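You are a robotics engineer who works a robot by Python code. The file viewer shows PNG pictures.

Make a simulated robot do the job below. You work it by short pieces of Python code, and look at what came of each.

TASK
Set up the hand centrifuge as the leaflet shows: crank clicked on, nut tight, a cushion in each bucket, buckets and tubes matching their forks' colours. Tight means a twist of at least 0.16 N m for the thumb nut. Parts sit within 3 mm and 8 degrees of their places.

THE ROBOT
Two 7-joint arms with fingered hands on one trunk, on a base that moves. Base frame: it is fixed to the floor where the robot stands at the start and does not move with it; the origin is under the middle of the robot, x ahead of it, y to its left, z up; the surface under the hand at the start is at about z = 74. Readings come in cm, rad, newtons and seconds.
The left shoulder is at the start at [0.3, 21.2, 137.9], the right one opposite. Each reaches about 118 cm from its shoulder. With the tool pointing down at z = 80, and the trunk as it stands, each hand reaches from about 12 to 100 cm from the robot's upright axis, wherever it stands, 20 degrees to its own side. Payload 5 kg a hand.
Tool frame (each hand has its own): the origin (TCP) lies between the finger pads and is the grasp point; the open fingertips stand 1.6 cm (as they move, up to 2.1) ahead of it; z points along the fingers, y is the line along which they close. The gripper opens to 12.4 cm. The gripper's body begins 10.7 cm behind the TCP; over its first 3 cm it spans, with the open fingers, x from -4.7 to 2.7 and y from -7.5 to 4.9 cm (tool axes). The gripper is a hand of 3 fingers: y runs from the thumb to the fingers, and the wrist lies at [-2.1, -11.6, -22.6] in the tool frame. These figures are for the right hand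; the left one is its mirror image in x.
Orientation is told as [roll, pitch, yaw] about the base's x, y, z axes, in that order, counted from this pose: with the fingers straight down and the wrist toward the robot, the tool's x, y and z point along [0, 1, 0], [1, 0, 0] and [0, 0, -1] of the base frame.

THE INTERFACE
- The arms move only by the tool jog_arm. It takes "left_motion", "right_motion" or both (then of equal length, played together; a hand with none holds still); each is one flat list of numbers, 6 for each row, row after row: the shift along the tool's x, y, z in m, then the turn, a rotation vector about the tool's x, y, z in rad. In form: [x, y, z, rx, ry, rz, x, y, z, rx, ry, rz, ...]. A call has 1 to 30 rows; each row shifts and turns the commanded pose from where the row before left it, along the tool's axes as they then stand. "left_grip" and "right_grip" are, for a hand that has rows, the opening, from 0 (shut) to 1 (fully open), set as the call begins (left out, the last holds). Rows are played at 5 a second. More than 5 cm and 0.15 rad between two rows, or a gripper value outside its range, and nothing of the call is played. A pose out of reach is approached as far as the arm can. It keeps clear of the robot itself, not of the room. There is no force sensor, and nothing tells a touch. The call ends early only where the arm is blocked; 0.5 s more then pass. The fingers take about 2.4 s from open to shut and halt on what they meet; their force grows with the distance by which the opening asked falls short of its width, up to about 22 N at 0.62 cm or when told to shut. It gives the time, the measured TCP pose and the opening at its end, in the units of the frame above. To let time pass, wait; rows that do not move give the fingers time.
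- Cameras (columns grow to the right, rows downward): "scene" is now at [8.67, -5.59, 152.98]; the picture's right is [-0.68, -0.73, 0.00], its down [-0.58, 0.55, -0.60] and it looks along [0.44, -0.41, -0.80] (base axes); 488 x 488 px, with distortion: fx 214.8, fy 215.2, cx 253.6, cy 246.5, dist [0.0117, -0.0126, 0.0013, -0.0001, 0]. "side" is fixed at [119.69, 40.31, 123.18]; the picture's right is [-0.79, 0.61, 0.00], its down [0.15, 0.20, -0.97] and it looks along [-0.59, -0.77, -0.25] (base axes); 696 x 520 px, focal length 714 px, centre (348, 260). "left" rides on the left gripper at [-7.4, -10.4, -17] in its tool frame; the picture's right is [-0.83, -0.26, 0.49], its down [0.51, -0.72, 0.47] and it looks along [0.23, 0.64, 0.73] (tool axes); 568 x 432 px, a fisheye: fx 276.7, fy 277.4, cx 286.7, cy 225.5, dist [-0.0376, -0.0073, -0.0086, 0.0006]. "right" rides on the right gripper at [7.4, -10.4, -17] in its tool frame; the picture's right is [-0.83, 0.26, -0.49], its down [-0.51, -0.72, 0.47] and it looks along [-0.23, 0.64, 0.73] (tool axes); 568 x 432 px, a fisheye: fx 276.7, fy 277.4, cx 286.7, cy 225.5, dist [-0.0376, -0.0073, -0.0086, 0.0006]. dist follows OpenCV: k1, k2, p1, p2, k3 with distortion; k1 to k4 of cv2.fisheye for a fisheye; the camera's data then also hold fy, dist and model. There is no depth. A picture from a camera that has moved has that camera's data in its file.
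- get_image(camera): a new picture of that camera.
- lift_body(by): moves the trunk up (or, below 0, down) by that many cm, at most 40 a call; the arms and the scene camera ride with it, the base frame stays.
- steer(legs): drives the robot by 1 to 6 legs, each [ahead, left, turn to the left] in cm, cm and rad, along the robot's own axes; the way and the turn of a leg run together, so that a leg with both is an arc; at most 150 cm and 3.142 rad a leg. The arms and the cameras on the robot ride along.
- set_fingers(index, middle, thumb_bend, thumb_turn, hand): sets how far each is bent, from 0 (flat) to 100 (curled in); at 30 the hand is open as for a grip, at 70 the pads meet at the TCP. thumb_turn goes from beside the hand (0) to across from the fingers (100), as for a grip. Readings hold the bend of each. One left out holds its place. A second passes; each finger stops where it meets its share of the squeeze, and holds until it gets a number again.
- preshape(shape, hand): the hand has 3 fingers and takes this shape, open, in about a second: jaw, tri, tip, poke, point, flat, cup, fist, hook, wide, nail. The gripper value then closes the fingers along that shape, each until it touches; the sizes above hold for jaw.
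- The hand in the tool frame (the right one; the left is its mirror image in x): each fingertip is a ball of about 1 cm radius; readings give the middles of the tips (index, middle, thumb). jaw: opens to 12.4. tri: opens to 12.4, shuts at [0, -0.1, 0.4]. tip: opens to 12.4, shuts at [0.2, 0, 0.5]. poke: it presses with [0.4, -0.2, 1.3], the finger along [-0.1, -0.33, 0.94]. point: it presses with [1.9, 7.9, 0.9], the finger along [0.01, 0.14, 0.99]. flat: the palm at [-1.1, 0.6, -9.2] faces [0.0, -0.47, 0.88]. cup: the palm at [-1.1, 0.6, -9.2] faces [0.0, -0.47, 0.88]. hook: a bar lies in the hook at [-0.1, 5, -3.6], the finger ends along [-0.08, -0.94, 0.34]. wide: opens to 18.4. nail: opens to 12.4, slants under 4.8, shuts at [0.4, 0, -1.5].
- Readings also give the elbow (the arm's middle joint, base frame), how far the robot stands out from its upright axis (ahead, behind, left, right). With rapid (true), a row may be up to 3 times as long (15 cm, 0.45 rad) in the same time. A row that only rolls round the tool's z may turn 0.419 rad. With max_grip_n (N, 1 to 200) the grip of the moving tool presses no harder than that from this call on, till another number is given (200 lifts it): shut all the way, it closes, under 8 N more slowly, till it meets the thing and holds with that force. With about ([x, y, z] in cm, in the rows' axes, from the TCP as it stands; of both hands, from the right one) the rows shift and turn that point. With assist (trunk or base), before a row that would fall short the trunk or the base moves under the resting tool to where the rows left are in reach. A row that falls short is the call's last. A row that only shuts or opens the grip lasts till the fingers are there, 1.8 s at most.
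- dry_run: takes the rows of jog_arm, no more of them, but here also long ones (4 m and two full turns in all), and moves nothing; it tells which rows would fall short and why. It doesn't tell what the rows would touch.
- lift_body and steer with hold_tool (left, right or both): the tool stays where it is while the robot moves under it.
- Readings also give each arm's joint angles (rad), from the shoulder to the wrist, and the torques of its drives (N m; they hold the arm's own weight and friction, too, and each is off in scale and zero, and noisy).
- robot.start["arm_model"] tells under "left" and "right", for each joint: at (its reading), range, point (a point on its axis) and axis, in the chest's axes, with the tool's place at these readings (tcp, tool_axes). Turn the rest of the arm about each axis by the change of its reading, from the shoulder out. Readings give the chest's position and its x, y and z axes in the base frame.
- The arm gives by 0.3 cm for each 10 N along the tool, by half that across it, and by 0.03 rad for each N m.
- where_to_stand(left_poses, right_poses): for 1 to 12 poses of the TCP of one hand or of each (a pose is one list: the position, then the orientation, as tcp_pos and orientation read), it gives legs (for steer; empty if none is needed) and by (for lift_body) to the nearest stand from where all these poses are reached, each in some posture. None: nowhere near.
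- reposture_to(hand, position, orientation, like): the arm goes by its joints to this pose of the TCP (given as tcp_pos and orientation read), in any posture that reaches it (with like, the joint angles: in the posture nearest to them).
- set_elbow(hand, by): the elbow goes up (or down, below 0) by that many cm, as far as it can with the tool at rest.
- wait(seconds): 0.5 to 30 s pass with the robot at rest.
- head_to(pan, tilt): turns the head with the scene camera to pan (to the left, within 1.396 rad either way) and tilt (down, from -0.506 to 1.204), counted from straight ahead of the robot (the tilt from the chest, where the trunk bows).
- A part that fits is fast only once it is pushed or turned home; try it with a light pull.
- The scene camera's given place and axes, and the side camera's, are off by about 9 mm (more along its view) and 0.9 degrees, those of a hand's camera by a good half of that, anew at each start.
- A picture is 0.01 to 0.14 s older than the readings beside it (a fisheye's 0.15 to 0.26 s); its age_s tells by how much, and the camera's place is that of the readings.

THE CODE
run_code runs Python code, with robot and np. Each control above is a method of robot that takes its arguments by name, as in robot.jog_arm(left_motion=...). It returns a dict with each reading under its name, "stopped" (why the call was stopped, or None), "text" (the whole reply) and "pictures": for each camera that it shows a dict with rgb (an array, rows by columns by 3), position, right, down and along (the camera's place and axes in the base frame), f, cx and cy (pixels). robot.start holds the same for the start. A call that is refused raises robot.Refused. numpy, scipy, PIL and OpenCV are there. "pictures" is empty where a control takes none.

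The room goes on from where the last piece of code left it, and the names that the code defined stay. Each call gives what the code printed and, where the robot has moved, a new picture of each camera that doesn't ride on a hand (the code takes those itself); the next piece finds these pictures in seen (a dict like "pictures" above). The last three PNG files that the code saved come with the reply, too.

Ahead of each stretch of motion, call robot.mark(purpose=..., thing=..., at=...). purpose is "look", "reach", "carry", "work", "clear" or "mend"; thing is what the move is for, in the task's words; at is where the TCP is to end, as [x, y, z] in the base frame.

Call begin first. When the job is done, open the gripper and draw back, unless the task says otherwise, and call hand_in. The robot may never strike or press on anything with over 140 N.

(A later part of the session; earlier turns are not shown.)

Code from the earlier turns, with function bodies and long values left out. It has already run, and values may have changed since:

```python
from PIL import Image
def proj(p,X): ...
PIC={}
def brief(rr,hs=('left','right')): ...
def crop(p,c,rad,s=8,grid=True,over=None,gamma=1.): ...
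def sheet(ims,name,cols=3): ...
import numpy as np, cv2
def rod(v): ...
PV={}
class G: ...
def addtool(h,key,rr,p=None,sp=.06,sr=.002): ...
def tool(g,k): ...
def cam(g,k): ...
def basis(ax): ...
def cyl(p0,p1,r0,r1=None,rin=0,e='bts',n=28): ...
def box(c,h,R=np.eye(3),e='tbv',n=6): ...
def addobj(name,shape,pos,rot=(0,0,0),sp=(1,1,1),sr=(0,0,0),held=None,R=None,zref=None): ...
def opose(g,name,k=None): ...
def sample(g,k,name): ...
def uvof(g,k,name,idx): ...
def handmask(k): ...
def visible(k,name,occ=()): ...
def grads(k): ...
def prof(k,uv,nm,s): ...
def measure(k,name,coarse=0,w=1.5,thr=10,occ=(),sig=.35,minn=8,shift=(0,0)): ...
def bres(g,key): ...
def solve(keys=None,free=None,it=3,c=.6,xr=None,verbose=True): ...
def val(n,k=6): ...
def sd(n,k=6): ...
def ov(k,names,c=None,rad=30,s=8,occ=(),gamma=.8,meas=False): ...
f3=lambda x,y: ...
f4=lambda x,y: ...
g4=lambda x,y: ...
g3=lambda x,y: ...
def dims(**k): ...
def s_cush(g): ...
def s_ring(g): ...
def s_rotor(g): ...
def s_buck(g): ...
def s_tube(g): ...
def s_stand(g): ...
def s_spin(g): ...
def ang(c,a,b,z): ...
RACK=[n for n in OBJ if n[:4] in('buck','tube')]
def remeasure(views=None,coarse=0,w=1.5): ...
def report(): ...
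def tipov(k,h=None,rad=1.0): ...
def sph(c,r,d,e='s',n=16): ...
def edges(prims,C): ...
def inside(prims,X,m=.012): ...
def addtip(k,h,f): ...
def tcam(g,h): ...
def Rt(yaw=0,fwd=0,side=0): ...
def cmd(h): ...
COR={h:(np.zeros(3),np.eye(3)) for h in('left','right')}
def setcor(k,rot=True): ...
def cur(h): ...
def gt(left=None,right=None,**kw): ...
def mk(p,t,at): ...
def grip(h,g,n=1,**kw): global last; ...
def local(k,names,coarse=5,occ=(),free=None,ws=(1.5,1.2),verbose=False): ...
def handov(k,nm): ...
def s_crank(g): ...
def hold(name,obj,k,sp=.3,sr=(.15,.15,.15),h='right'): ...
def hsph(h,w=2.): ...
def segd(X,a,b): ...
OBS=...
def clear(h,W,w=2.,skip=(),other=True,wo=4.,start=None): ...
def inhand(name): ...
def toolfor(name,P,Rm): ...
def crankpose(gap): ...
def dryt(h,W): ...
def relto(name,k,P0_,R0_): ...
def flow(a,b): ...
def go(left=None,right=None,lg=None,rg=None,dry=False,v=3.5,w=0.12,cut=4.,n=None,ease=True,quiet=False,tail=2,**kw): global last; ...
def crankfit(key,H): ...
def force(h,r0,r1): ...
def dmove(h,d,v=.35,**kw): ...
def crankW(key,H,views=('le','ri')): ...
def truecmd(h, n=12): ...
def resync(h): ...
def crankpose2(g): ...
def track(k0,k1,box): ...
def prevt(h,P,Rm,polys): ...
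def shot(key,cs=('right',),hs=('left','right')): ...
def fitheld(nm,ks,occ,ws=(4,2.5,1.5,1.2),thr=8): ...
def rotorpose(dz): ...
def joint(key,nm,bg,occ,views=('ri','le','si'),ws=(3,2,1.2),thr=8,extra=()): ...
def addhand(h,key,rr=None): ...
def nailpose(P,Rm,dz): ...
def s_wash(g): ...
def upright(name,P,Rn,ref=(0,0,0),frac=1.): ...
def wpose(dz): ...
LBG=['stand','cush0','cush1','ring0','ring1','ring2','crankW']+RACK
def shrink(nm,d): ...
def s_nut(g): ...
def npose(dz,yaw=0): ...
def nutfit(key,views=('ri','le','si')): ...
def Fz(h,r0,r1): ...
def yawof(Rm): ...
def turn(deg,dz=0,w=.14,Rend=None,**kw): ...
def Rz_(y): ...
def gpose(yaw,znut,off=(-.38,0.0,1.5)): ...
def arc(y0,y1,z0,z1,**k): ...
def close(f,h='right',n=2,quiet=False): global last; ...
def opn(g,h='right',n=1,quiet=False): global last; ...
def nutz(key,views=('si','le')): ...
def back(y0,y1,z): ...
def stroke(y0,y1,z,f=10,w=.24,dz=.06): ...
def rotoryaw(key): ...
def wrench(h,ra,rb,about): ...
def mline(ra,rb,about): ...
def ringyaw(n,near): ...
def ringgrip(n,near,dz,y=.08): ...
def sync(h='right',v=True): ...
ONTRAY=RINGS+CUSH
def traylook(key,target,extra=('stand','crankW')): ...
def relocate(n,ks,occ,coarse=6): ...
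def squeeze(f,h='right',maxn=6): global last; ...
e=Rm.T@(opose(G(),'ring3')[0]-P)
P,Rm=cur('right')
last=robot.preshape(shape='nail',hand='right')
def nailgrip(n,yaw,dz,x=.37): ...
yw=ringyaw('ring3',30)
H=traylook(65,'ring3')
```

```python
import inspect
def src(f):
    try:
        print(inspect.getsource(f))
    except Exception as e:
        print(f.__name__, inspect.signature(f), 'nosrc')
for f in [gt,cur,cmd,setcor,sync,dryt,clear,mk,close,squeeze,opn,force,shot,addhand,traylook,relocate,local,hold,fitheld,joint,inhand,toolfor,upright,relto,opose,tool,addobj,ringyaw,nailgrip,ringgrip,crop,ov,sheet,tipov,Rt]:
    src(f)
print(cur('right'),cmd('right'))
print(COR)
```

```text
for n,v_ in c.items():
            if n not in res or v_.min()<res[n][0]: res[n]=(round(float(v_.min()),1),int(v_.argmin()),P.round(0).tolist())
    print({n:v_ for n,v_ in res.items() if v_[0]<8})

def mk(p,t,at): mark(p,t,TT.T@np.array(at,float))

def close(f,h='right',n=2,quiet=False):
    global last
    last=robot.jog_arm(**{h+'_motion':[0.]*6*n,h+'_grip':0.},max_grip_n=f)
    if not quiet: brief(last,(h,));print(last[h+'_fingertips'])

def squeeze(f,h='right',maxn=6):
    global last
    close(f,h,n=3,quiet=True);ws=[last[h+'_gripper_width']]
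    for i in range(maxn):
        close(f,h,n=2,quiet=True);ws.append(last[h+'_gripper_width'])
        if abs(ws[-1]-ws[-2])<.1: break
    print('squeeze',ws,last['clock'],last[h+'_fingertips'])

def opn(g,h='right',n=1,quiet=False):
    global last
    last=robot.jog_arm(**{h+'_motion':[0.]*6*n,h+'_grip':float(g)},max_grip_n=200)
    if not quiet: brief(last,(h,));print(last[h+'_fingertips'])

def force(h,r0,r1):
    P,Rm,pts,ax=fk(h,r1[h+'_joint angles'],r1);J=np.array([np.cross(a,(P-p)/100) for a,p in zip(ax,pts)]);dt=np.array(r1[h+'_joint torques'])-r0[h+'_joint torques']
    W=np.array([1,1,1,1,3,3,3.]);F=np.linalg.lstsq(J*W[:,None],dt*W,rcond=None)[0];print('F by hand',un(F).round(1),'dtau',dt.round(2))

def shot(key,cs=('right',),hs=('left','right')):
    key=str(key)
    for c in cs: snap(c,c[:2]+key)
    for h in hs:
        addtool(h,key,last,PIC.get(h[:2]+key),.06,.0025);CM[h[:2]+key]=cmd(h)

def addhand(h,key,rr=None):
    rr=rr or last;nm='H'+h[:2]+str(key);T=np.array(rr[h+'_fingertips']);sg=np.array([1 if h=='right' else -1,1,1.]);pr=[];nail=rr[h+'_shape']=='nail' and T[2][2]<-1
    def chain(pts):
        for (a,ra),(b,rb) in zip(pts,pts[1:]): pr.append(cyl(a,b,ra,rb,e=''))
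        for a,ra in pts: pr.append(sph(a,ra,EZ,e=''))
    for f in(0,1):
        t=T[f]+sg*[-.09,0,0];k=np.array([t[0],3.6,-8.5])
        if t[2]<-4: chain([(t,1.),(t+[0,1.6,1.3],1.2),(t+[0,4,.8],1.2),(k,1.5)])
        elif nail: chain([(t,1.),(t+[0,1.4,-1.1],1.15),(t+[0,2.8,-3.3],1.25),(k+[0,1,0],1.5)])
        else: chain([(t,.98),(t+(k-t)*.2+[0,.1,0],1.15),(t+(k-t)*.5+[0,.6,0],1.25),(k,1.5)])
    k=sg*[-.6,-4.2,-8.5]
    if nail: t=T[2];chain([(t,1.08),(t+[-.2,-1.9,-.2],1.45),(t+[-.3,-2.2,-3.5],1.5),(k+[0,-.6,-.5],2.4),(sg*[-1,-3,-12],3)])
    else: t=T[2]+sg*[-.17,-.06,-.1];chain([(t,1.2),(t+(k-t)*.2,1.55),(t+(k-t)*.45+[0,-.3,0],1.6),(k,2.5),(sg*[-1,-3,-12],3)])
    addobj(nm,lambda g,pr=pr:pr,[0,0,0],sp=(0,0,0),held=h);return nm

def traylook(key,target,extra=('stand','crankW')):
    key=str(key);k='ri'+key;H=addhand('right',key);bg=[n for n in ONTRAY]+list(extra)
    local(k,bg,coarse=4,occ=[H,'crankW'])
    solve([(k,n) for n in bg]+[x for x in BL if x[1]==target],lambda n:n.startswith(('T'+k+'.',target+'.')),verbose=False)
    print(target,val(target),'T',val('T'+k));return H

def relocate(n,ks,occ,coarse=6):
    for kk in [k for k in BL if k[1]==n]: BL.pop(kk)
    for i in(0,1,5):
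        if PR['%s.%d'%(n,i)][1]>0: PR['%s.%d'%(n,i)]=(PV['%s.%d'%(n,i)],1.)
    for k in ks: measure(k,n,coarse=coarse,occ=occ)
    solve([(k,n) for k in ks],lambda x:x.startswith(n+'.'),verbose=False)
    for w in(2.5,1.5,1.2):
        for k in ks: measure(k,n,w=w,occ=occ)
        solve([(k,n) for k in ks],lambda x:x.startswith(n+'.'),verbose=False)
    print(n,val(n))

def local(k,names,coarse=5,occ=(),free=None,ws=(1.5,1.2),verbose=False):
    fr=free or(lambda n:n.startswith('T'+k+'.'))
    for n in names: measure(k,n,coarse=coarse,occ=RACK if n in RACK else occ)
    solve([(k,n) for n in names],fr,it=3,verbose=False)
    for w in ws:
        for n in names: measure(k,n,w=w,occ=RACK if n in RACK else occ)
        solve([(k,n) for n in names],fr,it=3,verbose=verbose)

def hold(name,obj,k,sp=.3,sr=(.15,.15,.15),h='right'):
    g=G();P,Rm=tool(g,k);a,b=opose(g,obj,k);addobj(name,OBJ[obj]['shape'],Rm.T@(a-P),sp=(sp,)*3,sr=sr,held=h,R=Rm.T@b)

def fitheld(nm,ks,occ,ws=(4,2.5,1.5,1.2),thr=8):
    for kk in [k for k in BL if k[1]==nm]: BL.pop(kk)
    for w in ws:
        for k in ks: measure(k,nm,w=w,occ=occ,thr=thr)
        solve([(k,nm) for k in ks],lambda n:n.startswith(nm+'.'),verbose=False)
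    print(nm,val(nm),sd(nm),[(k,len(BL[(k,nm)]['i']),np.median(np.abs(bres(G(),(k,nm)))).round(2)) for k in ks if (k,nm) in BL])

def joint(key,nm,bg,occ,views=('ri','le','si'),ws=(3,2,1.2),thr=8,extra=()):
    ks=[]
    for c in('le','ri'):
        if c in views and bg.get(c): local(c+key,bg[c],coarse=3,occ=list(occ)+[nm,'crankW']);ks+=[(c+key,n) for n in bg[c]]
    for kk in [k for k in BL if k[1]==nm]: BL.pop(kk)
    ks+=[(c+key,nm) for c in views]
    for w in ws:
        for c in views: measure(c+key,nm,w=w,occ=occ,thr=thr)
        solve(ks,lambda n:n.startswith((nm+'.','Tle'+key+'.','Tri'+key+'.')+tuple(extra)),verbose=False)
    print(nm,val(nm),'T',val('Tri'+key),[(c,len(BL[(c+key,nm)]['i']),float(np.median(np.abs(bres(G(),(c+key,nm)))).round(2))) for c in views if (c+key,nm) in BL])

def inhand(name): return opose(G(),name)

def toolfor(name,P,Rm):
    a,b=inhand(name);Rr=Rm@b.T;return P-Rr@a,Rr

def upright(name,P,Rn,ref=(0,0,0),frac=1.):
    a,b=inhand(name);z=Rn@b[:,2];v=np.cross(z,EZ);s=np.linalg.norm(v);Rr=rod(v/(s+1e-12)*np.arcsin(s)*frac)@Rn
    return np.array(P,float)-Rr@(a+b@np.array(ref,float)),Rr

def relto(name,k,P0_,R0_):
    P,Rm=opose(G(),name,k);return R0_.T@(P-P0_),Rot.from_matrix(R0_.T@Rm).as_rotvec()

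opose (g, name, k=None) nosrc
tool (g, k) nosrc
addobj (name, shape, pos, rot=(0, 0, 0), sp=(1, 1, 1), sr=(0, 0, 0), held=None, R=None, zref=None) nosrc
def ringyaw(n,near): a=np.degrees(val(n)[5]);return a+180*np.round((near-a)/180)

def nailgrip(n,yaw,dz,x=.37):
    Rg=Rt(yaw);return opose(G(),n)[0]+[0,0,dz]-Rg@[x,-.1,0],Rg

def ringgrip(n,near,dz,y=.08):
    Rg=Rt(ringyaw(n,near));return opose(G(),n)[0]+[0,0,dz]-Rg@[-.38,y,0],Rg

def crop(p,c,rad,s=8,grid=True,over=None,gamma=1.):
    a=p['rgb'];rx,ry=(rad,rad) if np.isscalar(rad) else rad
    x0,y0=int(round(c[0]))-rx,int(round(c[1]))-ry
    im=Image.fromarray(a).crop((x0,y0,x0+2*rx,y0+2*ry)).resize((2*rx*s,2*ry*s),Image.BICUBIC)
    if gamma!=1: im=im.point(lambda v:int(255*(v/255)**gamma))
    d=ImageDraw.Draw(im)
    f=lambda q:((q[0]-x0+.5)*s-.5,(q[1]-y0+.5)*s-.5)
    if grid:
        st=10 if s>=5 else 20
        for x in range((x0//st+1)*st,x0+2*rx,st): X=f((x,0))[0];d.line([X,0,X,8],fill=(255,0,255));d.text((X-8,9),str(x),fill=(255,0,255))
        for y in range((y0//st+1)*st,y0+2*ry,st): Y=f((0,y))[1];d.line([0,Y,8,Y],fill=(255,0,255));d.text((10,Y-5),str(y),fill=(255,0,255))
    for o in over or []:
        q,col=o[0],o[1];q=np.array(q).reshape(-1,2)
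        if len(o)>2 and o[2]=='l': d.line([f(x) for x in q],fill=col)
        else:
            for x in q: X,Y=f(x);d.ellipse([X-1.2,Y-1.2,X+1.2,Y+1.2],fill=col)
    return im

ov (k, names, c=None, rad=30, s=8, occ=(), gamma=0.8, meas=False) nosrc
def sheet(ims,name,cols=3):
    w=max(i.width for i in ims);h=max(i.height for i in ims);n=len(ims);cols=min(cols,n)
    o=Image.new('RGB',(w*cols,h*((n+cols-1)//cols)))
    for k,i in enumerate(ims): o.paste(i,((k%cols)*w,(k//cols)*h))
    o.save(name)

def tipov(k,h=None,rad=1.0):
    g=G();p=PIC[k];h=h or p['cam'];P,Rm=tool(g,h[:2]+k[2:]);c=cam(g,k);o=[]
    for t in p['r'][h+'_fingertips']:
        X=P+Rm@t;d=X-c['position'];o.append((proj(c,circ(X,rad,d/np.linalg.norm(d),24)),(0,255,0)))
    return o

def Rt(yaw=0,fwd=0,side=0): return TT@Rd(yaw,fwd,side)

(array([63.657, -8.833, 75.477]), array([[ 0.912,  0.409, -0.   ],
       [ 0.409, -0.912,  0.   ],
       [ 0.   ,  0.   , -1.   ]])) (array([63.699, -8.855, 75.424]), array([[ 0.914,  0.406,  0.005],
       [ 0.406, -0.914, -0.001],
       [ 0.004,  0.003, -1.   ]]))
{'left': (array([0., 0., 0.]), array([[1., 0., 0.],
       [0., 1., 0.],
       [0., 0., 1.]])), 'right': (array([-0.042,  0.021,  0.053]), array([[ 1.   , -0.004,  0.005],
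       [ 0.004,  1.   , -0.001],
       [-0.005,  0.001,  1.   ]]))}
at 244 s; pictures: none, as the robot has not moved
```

```python
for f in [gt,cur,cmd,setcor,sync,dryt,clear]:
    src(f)
print(OBS if not callable(OBS) else '')
print(ONTRAY,LBG,RACK)
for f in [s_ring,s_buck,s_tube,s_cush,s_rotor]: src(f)
print(last['text'])
sheet([Image.fromarray(PIC['ri65']['rgb']).resize((1136,864),Image.BICUBIC)],'a.png')
```

```text
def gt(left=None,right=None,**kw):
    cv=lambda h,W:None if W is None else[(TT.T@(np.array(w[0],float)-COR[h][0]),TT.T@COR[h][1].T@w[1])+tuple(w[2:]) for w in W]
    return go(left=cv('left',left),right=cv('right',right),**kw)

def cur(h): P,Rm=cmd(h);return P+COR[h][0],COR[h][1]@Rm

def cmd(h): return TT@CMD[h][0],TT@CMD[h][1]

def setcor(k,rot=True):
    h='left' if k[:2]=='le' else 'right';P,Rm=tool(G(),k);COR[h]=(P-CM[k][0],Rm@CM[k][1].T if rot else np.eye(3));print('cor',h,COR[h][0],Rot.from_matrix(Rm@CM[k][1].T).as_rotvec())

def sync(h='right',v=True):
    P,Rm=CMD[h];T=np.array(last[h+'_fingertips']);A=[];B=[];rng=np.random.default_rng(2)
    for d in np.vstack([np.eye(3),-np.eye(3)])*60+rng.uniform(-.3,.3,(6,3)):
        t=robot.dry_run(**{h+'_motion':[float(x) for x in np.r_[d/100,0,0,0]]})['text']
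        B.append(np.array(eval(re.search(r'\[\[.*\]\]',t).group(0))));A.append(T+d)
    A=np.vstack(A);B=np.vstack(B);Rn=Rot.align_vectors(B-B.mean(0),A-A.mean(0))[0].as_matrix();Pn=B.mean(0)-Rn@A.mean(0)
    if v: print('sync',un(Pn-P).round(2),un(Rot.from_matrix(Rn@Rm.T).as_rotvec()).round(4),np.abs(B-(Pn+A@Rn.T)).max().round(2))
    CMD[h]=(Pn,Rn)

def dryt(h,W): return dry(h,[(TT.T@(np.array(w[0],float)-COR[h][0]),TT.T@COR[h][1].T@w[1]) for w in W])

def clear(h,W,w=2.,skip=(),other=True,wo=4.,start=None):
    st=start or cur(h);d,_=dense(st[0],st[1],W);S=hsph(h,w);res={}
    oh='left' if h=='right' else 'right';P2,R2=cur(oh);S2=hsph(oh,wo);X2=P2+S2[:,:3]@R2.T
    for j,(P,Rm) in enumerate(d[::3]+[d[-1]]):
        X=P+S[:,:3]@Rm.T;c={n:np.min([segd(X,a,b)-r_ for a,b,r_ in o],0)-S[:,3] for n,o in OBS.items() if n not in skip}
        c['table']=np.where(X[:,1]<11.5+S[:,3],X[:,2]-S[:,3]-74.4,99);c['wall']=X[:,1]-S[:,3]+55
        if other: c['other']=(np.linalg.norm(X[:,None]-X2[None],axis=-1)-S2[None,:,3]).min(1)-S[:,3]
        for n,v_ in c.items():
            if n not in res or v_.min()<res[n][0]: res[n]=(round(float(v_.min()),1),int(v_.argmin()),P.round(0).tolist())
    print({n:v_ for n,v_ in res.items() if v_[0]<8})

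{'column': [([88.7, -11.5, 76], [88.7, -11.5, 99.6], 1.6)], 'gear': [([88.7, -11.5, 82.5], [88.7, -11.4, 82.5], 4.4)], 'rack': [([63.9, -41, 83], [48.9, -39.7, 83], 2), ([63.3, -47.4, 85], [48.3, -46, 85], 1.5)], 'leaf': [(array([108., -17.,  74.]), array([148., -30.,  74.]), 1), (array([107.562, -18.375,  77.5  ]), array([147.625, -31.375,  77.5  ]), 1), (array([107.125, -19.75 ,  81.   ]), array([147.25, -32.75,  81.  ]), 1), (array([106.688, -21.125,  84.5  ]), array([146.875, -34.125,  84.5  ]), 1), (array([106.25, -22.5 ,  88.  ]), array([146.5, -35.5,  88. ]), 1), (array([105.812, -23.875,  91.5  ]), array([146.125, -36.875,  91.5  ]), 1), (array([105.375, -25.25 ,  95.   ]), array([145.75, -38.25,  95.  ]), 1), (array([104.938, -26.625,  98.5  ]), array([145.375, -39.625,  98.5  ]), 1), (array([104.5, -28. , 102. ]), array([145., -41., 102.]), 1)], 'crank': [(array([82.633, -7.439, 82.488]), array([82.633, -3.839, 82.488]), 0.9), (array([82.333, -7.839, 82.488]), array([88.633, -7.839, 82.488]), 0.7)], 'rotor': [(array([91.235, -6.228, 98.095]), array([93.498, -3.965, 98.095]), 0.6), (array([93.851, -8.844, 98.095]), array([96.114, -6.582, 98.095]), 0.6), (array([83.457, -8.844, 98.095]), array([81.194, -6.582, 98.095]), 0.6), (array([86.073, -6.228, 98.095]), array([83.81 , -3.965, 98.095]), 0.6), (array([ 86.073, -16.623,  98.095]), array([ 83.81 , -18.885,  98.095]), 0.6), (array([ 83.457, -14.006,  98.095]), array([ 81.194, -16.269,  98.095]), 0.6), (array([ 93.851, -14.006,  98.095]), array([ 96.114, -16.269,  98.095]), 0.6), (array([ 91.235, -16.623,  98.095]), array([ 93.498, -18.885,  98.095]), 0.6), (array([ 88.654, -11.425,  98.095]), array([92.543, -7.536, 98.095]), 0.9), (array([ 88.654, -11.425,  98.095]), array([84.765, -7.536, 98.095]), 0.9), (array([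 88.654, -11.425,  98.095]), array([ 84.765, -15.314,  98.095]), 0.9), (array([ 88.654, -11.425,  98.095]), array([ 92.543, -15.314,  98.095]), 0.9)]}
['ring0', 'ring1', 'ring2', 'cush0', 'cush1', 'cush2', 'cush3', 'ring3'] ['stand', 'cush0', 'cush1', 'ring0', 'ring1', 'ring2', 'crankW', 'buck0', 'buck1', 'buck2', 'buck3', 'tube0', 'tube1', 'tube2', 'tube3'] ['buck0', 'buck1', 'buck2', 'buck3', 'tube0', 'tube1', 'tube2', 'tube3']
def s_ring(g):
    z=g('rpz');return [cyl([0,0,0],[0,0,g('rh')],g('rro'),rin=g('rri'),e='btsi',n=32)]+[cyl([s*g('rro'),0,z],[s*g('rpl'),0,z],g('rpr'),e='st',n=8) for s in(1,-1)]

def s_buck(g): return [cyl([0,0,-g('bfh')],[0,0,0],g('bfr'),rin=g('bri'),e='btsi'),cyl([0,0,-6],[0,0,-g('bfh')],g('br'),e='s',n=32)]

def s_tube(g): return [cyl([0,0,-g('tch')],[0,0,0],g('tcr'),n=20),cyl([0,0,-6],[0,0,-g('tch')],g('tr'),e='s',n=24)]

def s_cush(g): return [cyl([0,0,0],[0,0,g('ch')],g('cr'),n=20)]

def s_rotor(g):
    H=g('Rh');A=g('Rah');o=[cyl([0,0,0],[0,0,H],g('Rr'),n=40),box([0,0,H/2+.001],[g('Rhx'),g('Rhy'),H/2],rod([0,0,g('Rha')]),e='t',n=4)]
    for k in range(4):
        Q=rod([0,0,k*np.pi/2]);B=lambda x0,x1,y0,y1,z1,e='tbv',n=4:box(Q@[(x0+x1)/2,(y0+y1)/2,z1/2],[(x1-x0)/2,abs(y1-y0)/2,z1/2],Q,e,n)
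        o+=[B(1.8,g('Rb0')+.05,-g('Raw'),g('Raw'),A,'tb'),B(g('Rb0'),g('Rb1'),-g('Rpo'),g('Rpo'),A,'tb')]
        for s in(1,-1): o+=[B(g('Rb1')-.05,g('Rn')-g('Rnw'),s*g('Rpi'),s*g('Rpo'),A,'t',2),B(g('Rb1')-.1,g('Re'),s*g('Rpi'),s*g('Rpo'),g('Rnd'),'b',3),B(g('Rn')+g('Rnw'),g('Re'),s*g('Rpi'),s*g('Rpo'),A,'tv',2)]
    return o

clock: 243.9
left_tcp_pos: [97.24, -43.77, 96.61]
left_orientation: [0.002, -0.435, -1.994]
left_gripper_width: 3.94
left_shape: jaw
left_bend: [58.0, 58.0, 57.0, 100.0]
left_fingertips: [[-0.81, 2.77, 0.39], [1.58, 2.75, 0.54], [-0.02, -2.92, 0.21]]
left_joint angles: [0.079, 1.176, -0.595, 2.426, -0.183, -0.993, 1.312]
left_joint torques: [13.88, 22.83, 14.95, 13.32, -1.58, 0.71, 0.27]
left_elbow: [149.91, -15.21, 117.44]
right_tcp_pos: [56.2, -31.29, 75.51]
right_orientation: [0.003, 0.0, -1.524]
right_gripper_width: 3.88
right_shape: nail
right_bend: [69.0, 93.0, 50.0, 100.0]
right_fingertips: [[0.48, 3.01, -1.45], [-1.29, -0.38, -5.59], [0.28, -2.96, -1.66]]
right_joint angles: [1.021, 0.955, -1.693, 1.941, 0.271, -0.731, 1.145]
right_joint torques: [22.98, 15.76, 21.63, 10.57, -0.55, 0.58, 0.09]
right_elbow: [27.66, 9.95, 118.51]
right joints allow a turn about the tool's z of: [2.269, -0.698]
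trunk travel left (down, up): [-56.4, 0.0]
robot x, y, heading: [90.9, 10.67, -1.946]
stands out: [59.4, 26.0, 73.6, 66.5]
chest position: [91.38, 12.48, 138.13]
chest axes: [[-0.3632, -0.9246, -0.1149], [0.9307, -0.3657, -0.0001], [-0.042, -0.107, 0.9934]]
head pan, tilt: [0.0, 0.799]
at 244 s; pictures: a.png
```

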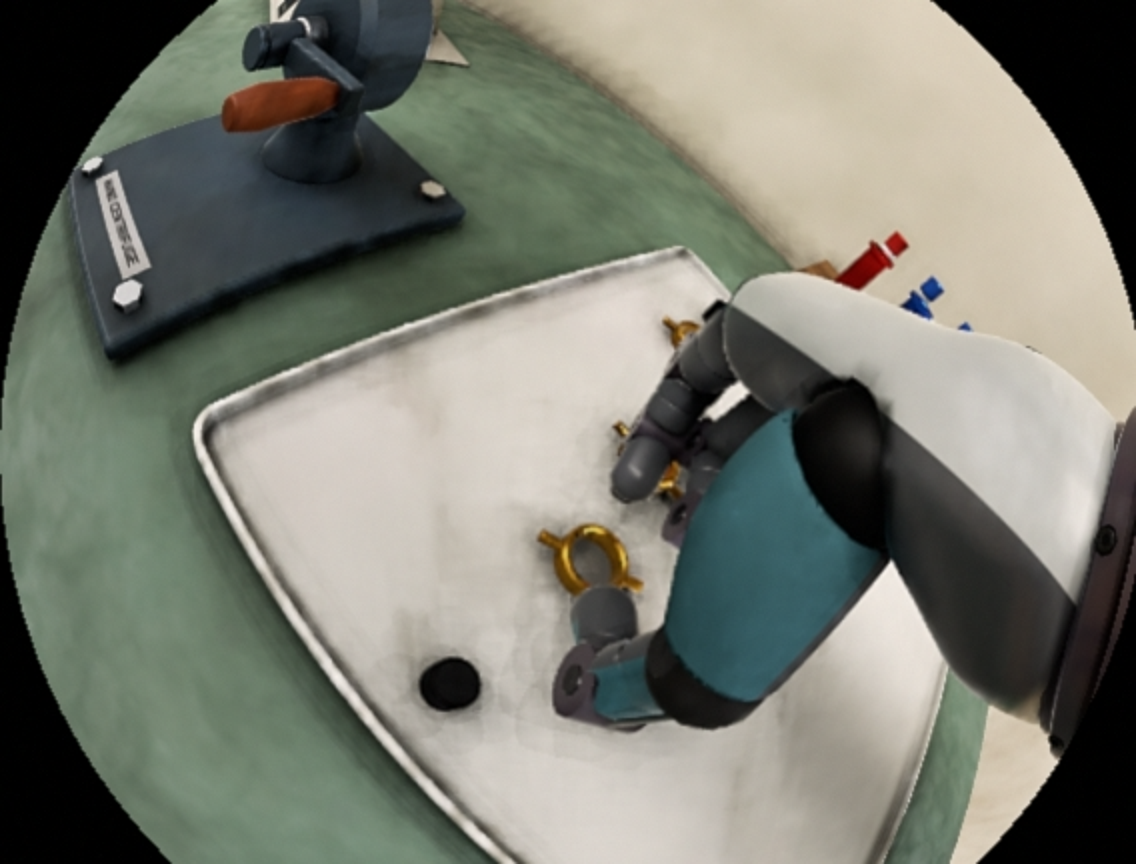

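```python
setcor('ri65')
print(yw,val('ring3'))
Pg,Rg=nailgrip('ring3',yw,-0.62)
mk('reach','trunnion ring',Pg)
r0=last
gt(right=[(Pg,Rg)],v=3,tail=2)
force('right',r0,last)
shot(66)
sheet([crop(PIC['ri66'],(300,270),(70,70),6,over=tipov('ri66'))],'a.png')
```

```text
cor right [ 0.007  0.1   -0.029] [ 0.005  0.002 -0.001]
24.15052579915428 [63.958 -8.589  0.     0.     0.    -2.725]
t=244.6 stopped=None
 right un=[63.75 -8.92 74.03] err=[0.1  0.01 0.14] rerr=[-0.009 -0.003 -0.003] w=3.90 bend=[69.0, 93.0, 50.0, 100.0] q=[ 0.99  0.94 -1.68  1.91  0.23 -0.71  1.16] elb=[ 23.  19. 118.] 
F by hand [-1.  -0.1 -4. ] dtau [-1.63  1.32 -2.25 -2.    0.25 -0.27 -0.04]
at 245 s; pictures: scene, side, a.png
```

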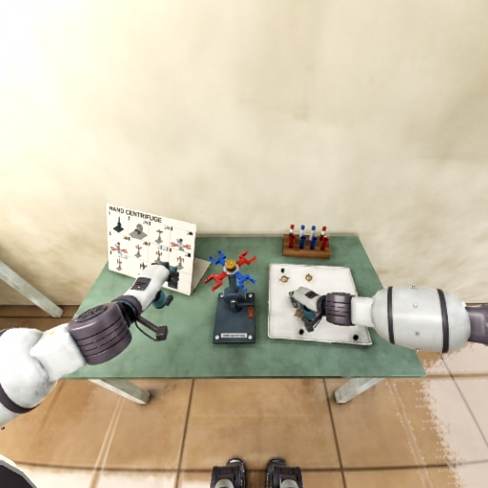

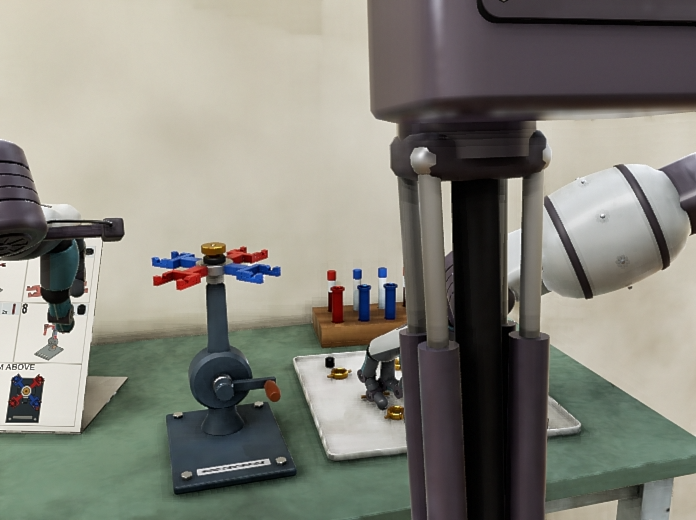

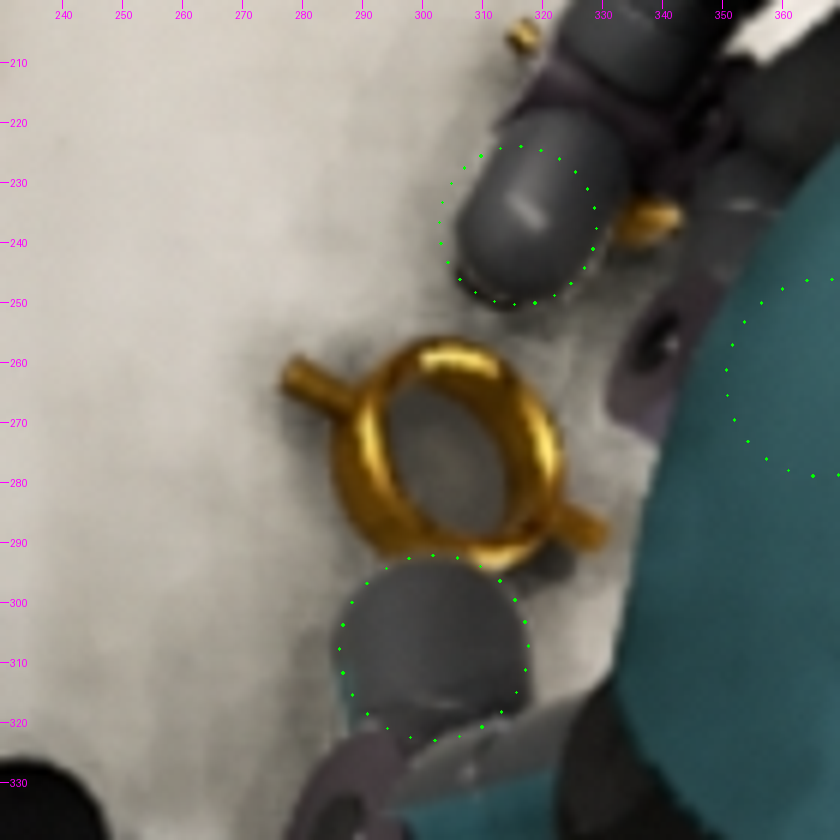

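```python
H=traylook(66,'ring3')
g=G();P,Rm=tool(g,'ri66');a,b=opose(g,'ring3','ri66');print(Rm.T@(a-P),Rm.T@b)
sheet([ov('ri66',['ring3'],c=(305,272),rad=50,s=8,occ=[H])],'a.png')
```

```text
ring3 [63.951 -8.585  0.     0.     0.    -2.725] T [ 0.058  0.069  0.068  0.002  0.    -0.   ]
[ 0.299 -0.198 -0.407] [[-1.    -0.002  0.001]
 [-0.002  1.     0.012]
 [-0.001  0.012 -1.   ]]
at 245 s; pictures: a.png
```

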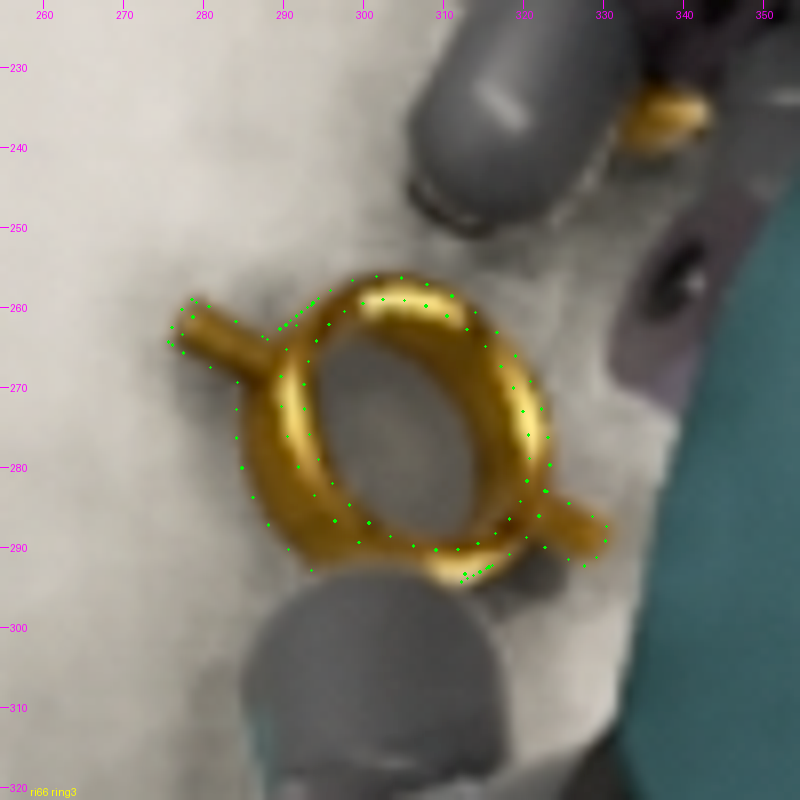

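```python
r1=last
squeeze(5)
force('right',r0,last)
shot(67)
sheet([crop(PIC['ri67'],(305,272),(55,55),8,over=tipov('ri67'))],'a.png')
```

```text
squeeze [2.32, 2.3] 247.4 [[0.43, 2.04, -1.45], [-1.24, -0.25, -6.9], [0.3, -2.42, -1.61]]
F by hand [-0.  -0.1 -1.5] dtau [-0.32  0.2  -1.1  -0.57  0.09  0.01 -0.04]
at 247 s; pictures: scene, side, a.png
```

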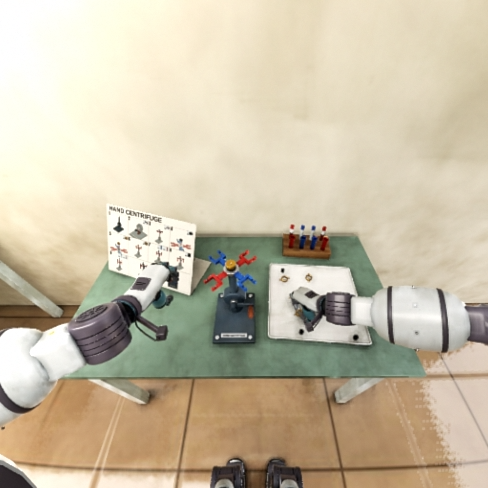

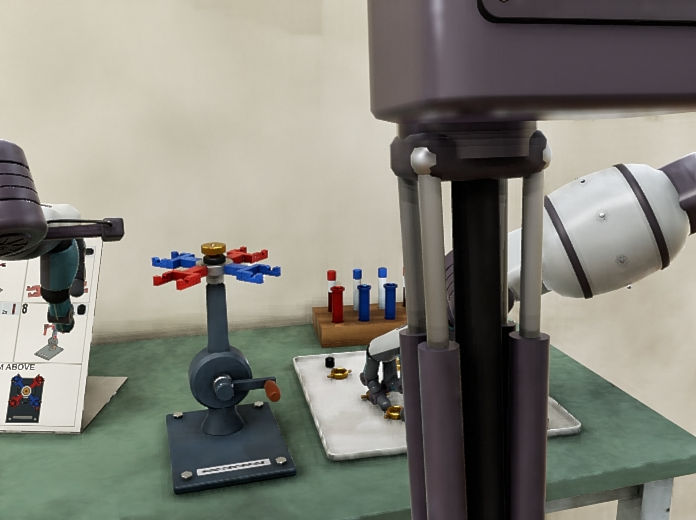

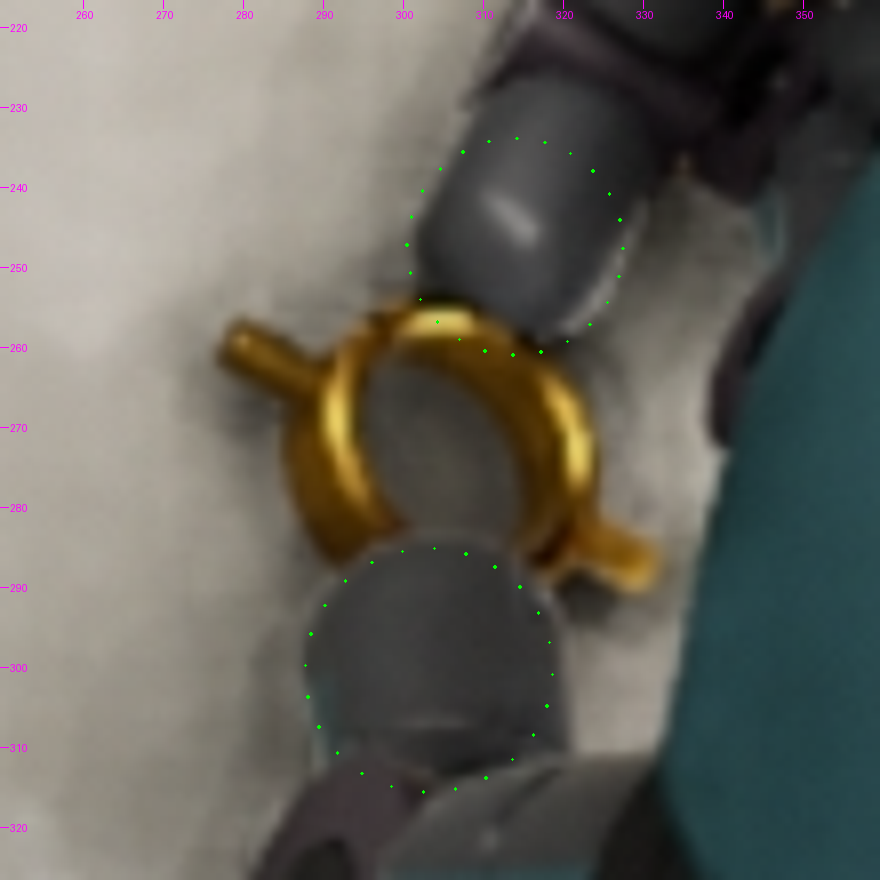

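```python
FK={}
for nm,a in dict(FL=45,FR=135,BR=225,BL=315).items():
    P0,R0=opose(G(),'rotorW');k={45:0,135:1,225:2,315:3}[a]
    print(nm,R0.round(3).tolist() if k==0 else '',P0)
print({k:round(PV[k],3) for k in PV if k.startswith(('R','r')) and '.' not in k})
hold('rgH','ring3','ri66')
mk('carry','trunnion ring',[83.2,-6,98.5])
P,Rm=cur('right')
gt(right=[(P+[0,0,3.2],Rm)],v=4,tail=2)
shot(68)
sheet([crop(PIC['ri68'],(305,272),(55,55),8,over=tipov('ri68'))],'a.png');print(last['right_fingertips'])
```

```text
FL [[-0.711, 0.703, 0.001], [-0.703, -0.711, 0.003], [0.003, 0.001, 1.0]] [ 88.641 -11.474  97.56 ]
FR  [ 88.641 -11.474  97.56 ]
BR  [ 88.641 -11.474  97.56 ]
BL  [ 88.641 -11.474  97.56 ]
{'rro': np.float64(1.408), 'rri': np.float64(1.182), 'rh': np.float64(0.779), 'rpl': np.float64(2.24), 'rpr': np.float64(0.228), 'rpz': np.float64(0.377), 'Rr': np.float64(2.4), 'Rh': np.float64(1.137), 'Rhx': np.float64(0.421), 'Rhy': np.float64(0.706), 'Raw': np.float64(0.78), 'Rb0': np.float64(5.232), 'Rb1': np.float64(6.081), 'Rpi': np.float64(1.533), 'Rpo': np.float64(2.179), 'Rn': np.float64(7.697), 'Rnw': np.float64(0.439), 'Re': np.float64(8.991), 'Rnd': np.float64(0.5), 'Rah': np.float64(1.096), 'Rha': 0.785}
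t=248.2 stopped=None
 right un=[63.7  -8.97 77.09] err=[ 0.05 -0.04  0.  ] rerr=[ 0.078 -3.138  0.017] w=2.30 bend=[72.0, 99.0, 50.0, 100.0] q=[ 1.05  0.97 -1.7   1.97  0.28 -0.75  1.15] elb=[ 22.  19. 120.] 
[[0.43, 2.04, -1.45], [-1.24, -0.25, -6.9], [0.3, -2.42, -1.61]]
at 248 s; pictures: scene, side, a.png
```

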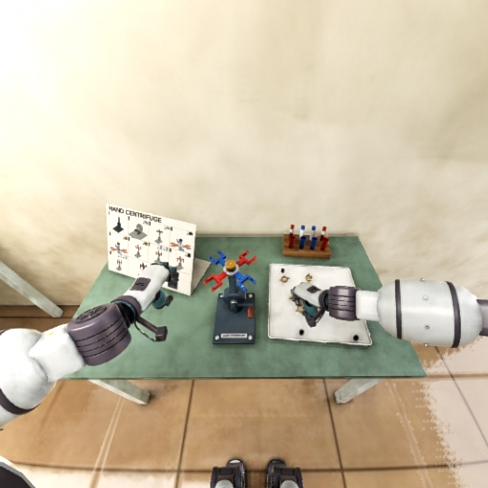

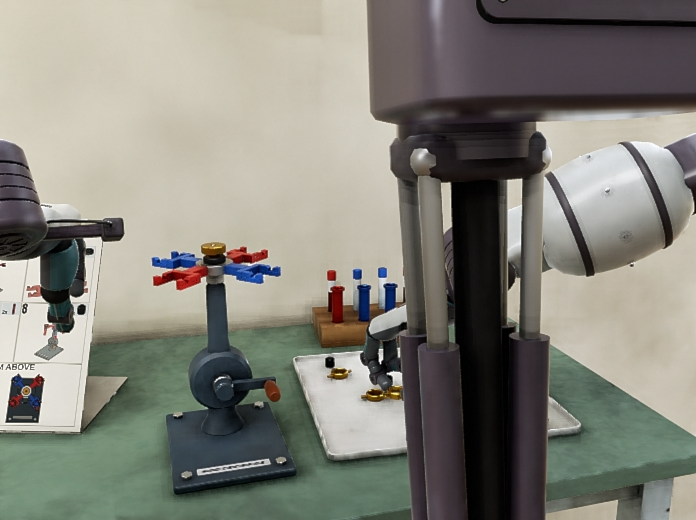

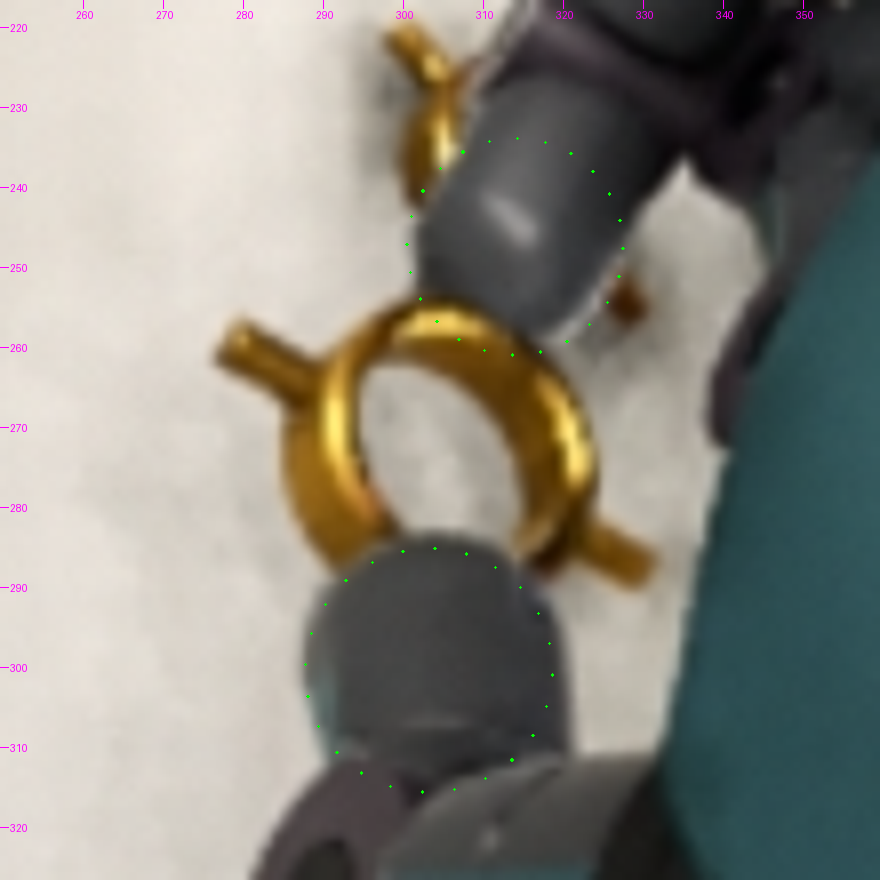

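```python
import types
for n,f in list(globals().items()):
    if isinstance(f,types.FunctionType):
        def names(c):
            s=set(c.co_names)
            for k in c.co_consts:
                if isinstance(k,types.CodeType): s|=names(k)
            return s
        u=names(f.__code__)&{'R0','P0','r0','r1','a','k','nm','H','P','Rm','g','b','Pg','Rg','FK'}
        if u: print(n,u)
R0=np.array([[0,1,0],[1,0,0],[0,0,-1.]]).T
print(Rt(24.15).round(3),cur('right'))
brief(last,('right',))
```

```text
o2R {'R0'}
R2o {'R0'}
Rd {'R0'}
[[ 0.912  0.409  0.   ]
 [ 0.409 -0.912  0.   ]
 [ 0.     0.    -1.   ]] (array([63.661, -8.832, 77.057]), array([[ 0.912,  0.409, -0.   ],
       [ 0.409, -0.912,  0.   ],
       [ 0.   ,  0.   , -1.   ]]))
t=248.2 stopped=None
 right un=[63.7  -8.97 77.09] err=[ 0.05 -0.04  0.  ] rerr=[-0.002 -0.001 -0.004] w=2.30 bend=[72.0, 99.0, 50.0, 100.0] q=[ 1.05  0.97 -1.7   1.97  0.28 -0.75  1.15] elb=[ 22.  19. 120.]
at 248 s; pictures: none, as the robot has not moved
```

```python
H=addhand('right',68)
fitheld('rgH',['ri68'],[H])
print(inhand('rgH'))
sheet([ov('ri68',['rgH'],c=(305,272),rad=50,s=8,occ=[H])],'a.png')
if 'ring3' in ONTRAY: ONTRAY.remove('ring3')
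def fork(a):
    "centre of the notch line at the rotor's bottom level, radial and tangential unit vectors"
    Pw,Rw=opose(G(),'rotorW');best=None
    for k in range(4):
        e=Rw@[np.cos(k*np.pi/2),np.sin(k*np.pi/2),0];s=e[:2]@[np.cos(np.radians(a)),np.sin(np.radians(a))]
        if best is None or s>best[0]: best=(s,e)
    e=best[1];return Pw+e*RN,e,np.cross(Rw[:,2],e)
RN=7.68
def ringpose(nm,a,h,tilt,yaw,dr=0,dt=0):
    "tool pose that puts the held ring's pin axis h above the rotor bottom at fork a, inner side raised by tilt"
    C,e,t=fork(a);pa,pb=inhand(nm);Rn=Rt(yaw);Rw=Rn@pb
    x=t*np.sign(t@Rw[:,0]);z=np.cross(e,t);Rr=np.c_[x,np.cross(z,x),z];Rr=rod(t*np.radians(tilt))@Rr
    return toolfor(nm,C+z*h+e*dr+t*dt-Rr@[0,0,PV['rpz']],Rr)
Pp,Rp=ringpose('rgH',135,2.6,6,45);print(Pp,Rp,fork(135))
P,Rm=cur('right')
W=[(P+[1.5,.5,12],Rt(28)),(np.array([75,-6.5,102.]),Rt(40)),(Pp+[-1.5,0,2.2],Rp),(Pp,Rp)]
clear('right',W,w=2.5);print(dryt('right',W))
```

```text
rgH [ 0.249 -0.001 -0.303  0.092 -0.056  0.054] [0.039 0.056 0.076 0.015 0.013 0.014] [('ri68', 87, np.float64(0.44))]
(array([ 0.249, -0.001, -0.303]), array([[-0.997, -0.059,  0.056],
       [-0.053,  0.993,  0.105],
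       [-0.061,  0.101, -0.993]]))
[83.163 -6.254 99.469] [[ 0.664  0.725  0.186]
 [ 0.747 -0.657 -0.105]
 [ 0.046  0.209 -0.977]] (array([83.24 , -6.014, 97.552]), array([-0.703,  0.711, -0.001]), array([-0.711, -0.703,  0.003]))
{'column': (2.9, 0, [83.0, -6.0, 99.0]), 'rotor': (-0.3, 0, [83.0, -6.0, 99.0]), 'table': (1.1, 10, [64.0, -9.0, 77.0])}
every row is in reach
right fingertips at the last pose, as now bent (base frame): [[76.3, -37.4, 101.4], [72.9, -35.3, 106.1], [74.1, -33.6, 100.6]]
every row is in reach
right fingertips at the last pose, as now bent (base frame): [[76.3, -37.4, 101.4], [72.9, -35.3, 106.1], [74.1, -33.6, 100.6]]
at 248 s; pictures: scene, side, a.png
```

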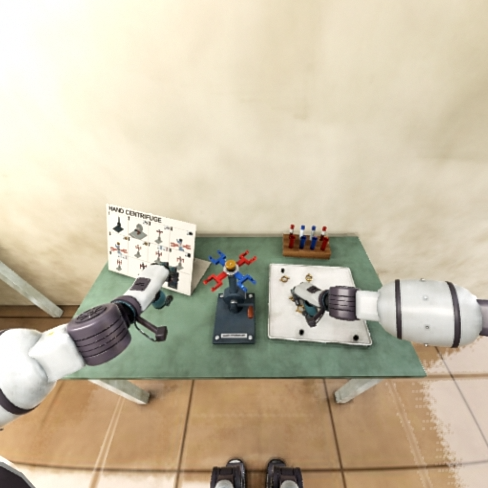

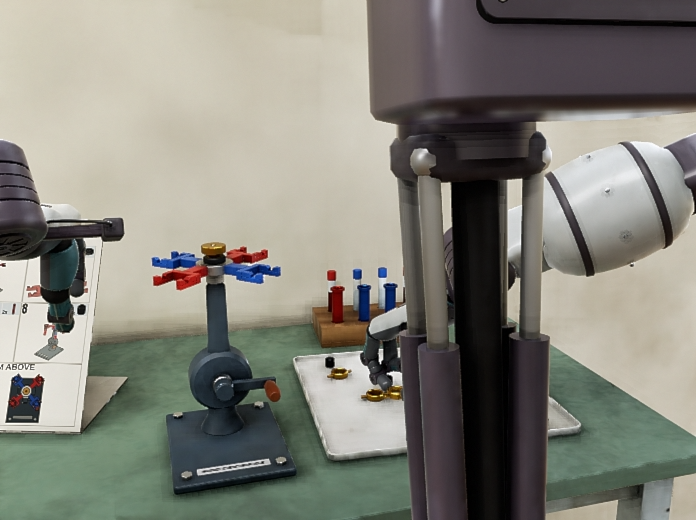

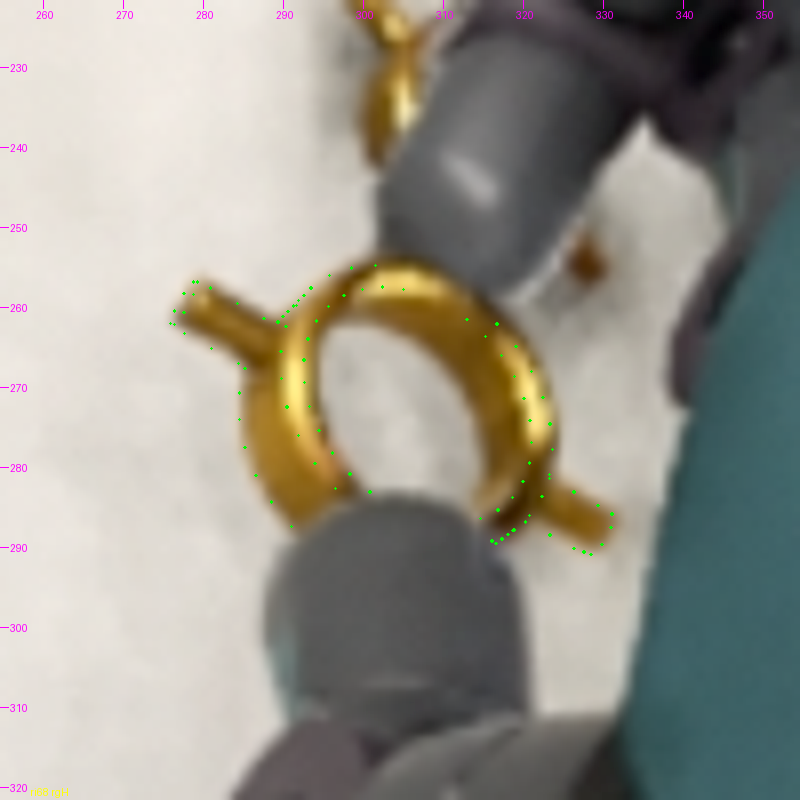

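```python
C,e,t=fork(135);Rp=rod(t*np.radians(8))@Rt(46);pa,pb=inhand('rgH')
Pp=C+[0,0,2.4]-Rp@pa
W=[(P+[1.5,.5,12],Rt(28)),(np.array([75,-6.5,102.]),Rt(40)),(Pp+[-1.5,0,2.],Rp),(Pp,Rp)]
mk('carry','trunnion ring',Pp)
gt(right=W,v=18,tail=2)
shot(69,('right','left','side'))
H=addhand('right',69)
sheet([crop(PIC['ri69'],(305,260),(75,75),5),crop(PIC['le69'],proj(cam(G(),'le69'),C[None]+[0,0,1.5])[0],(47,47),8),crop(PIC['si69'],proj(cam(G(),'si69'),C[None]+[0,0,1.5])[0],(47,47),8)],'a.png',2)
```

```text
Traceback (most recent call last):
  File "code104", line 5, in <module>
    gt(right=W,v=18,tail=2)
    ~~^^^^^^^^^^^^^^^^^^^^^
  File "code26", line 20, in gt
    return go(left=cv('left',left),right=cv('right',right),**kw)
  File "code36", line 23, in go
    rr=robot.jog_arm(**a,**kw);last=rr
Refused: row 1 steps farther than a row can; nothing moved
at 248 s; pictures: scene, side
```

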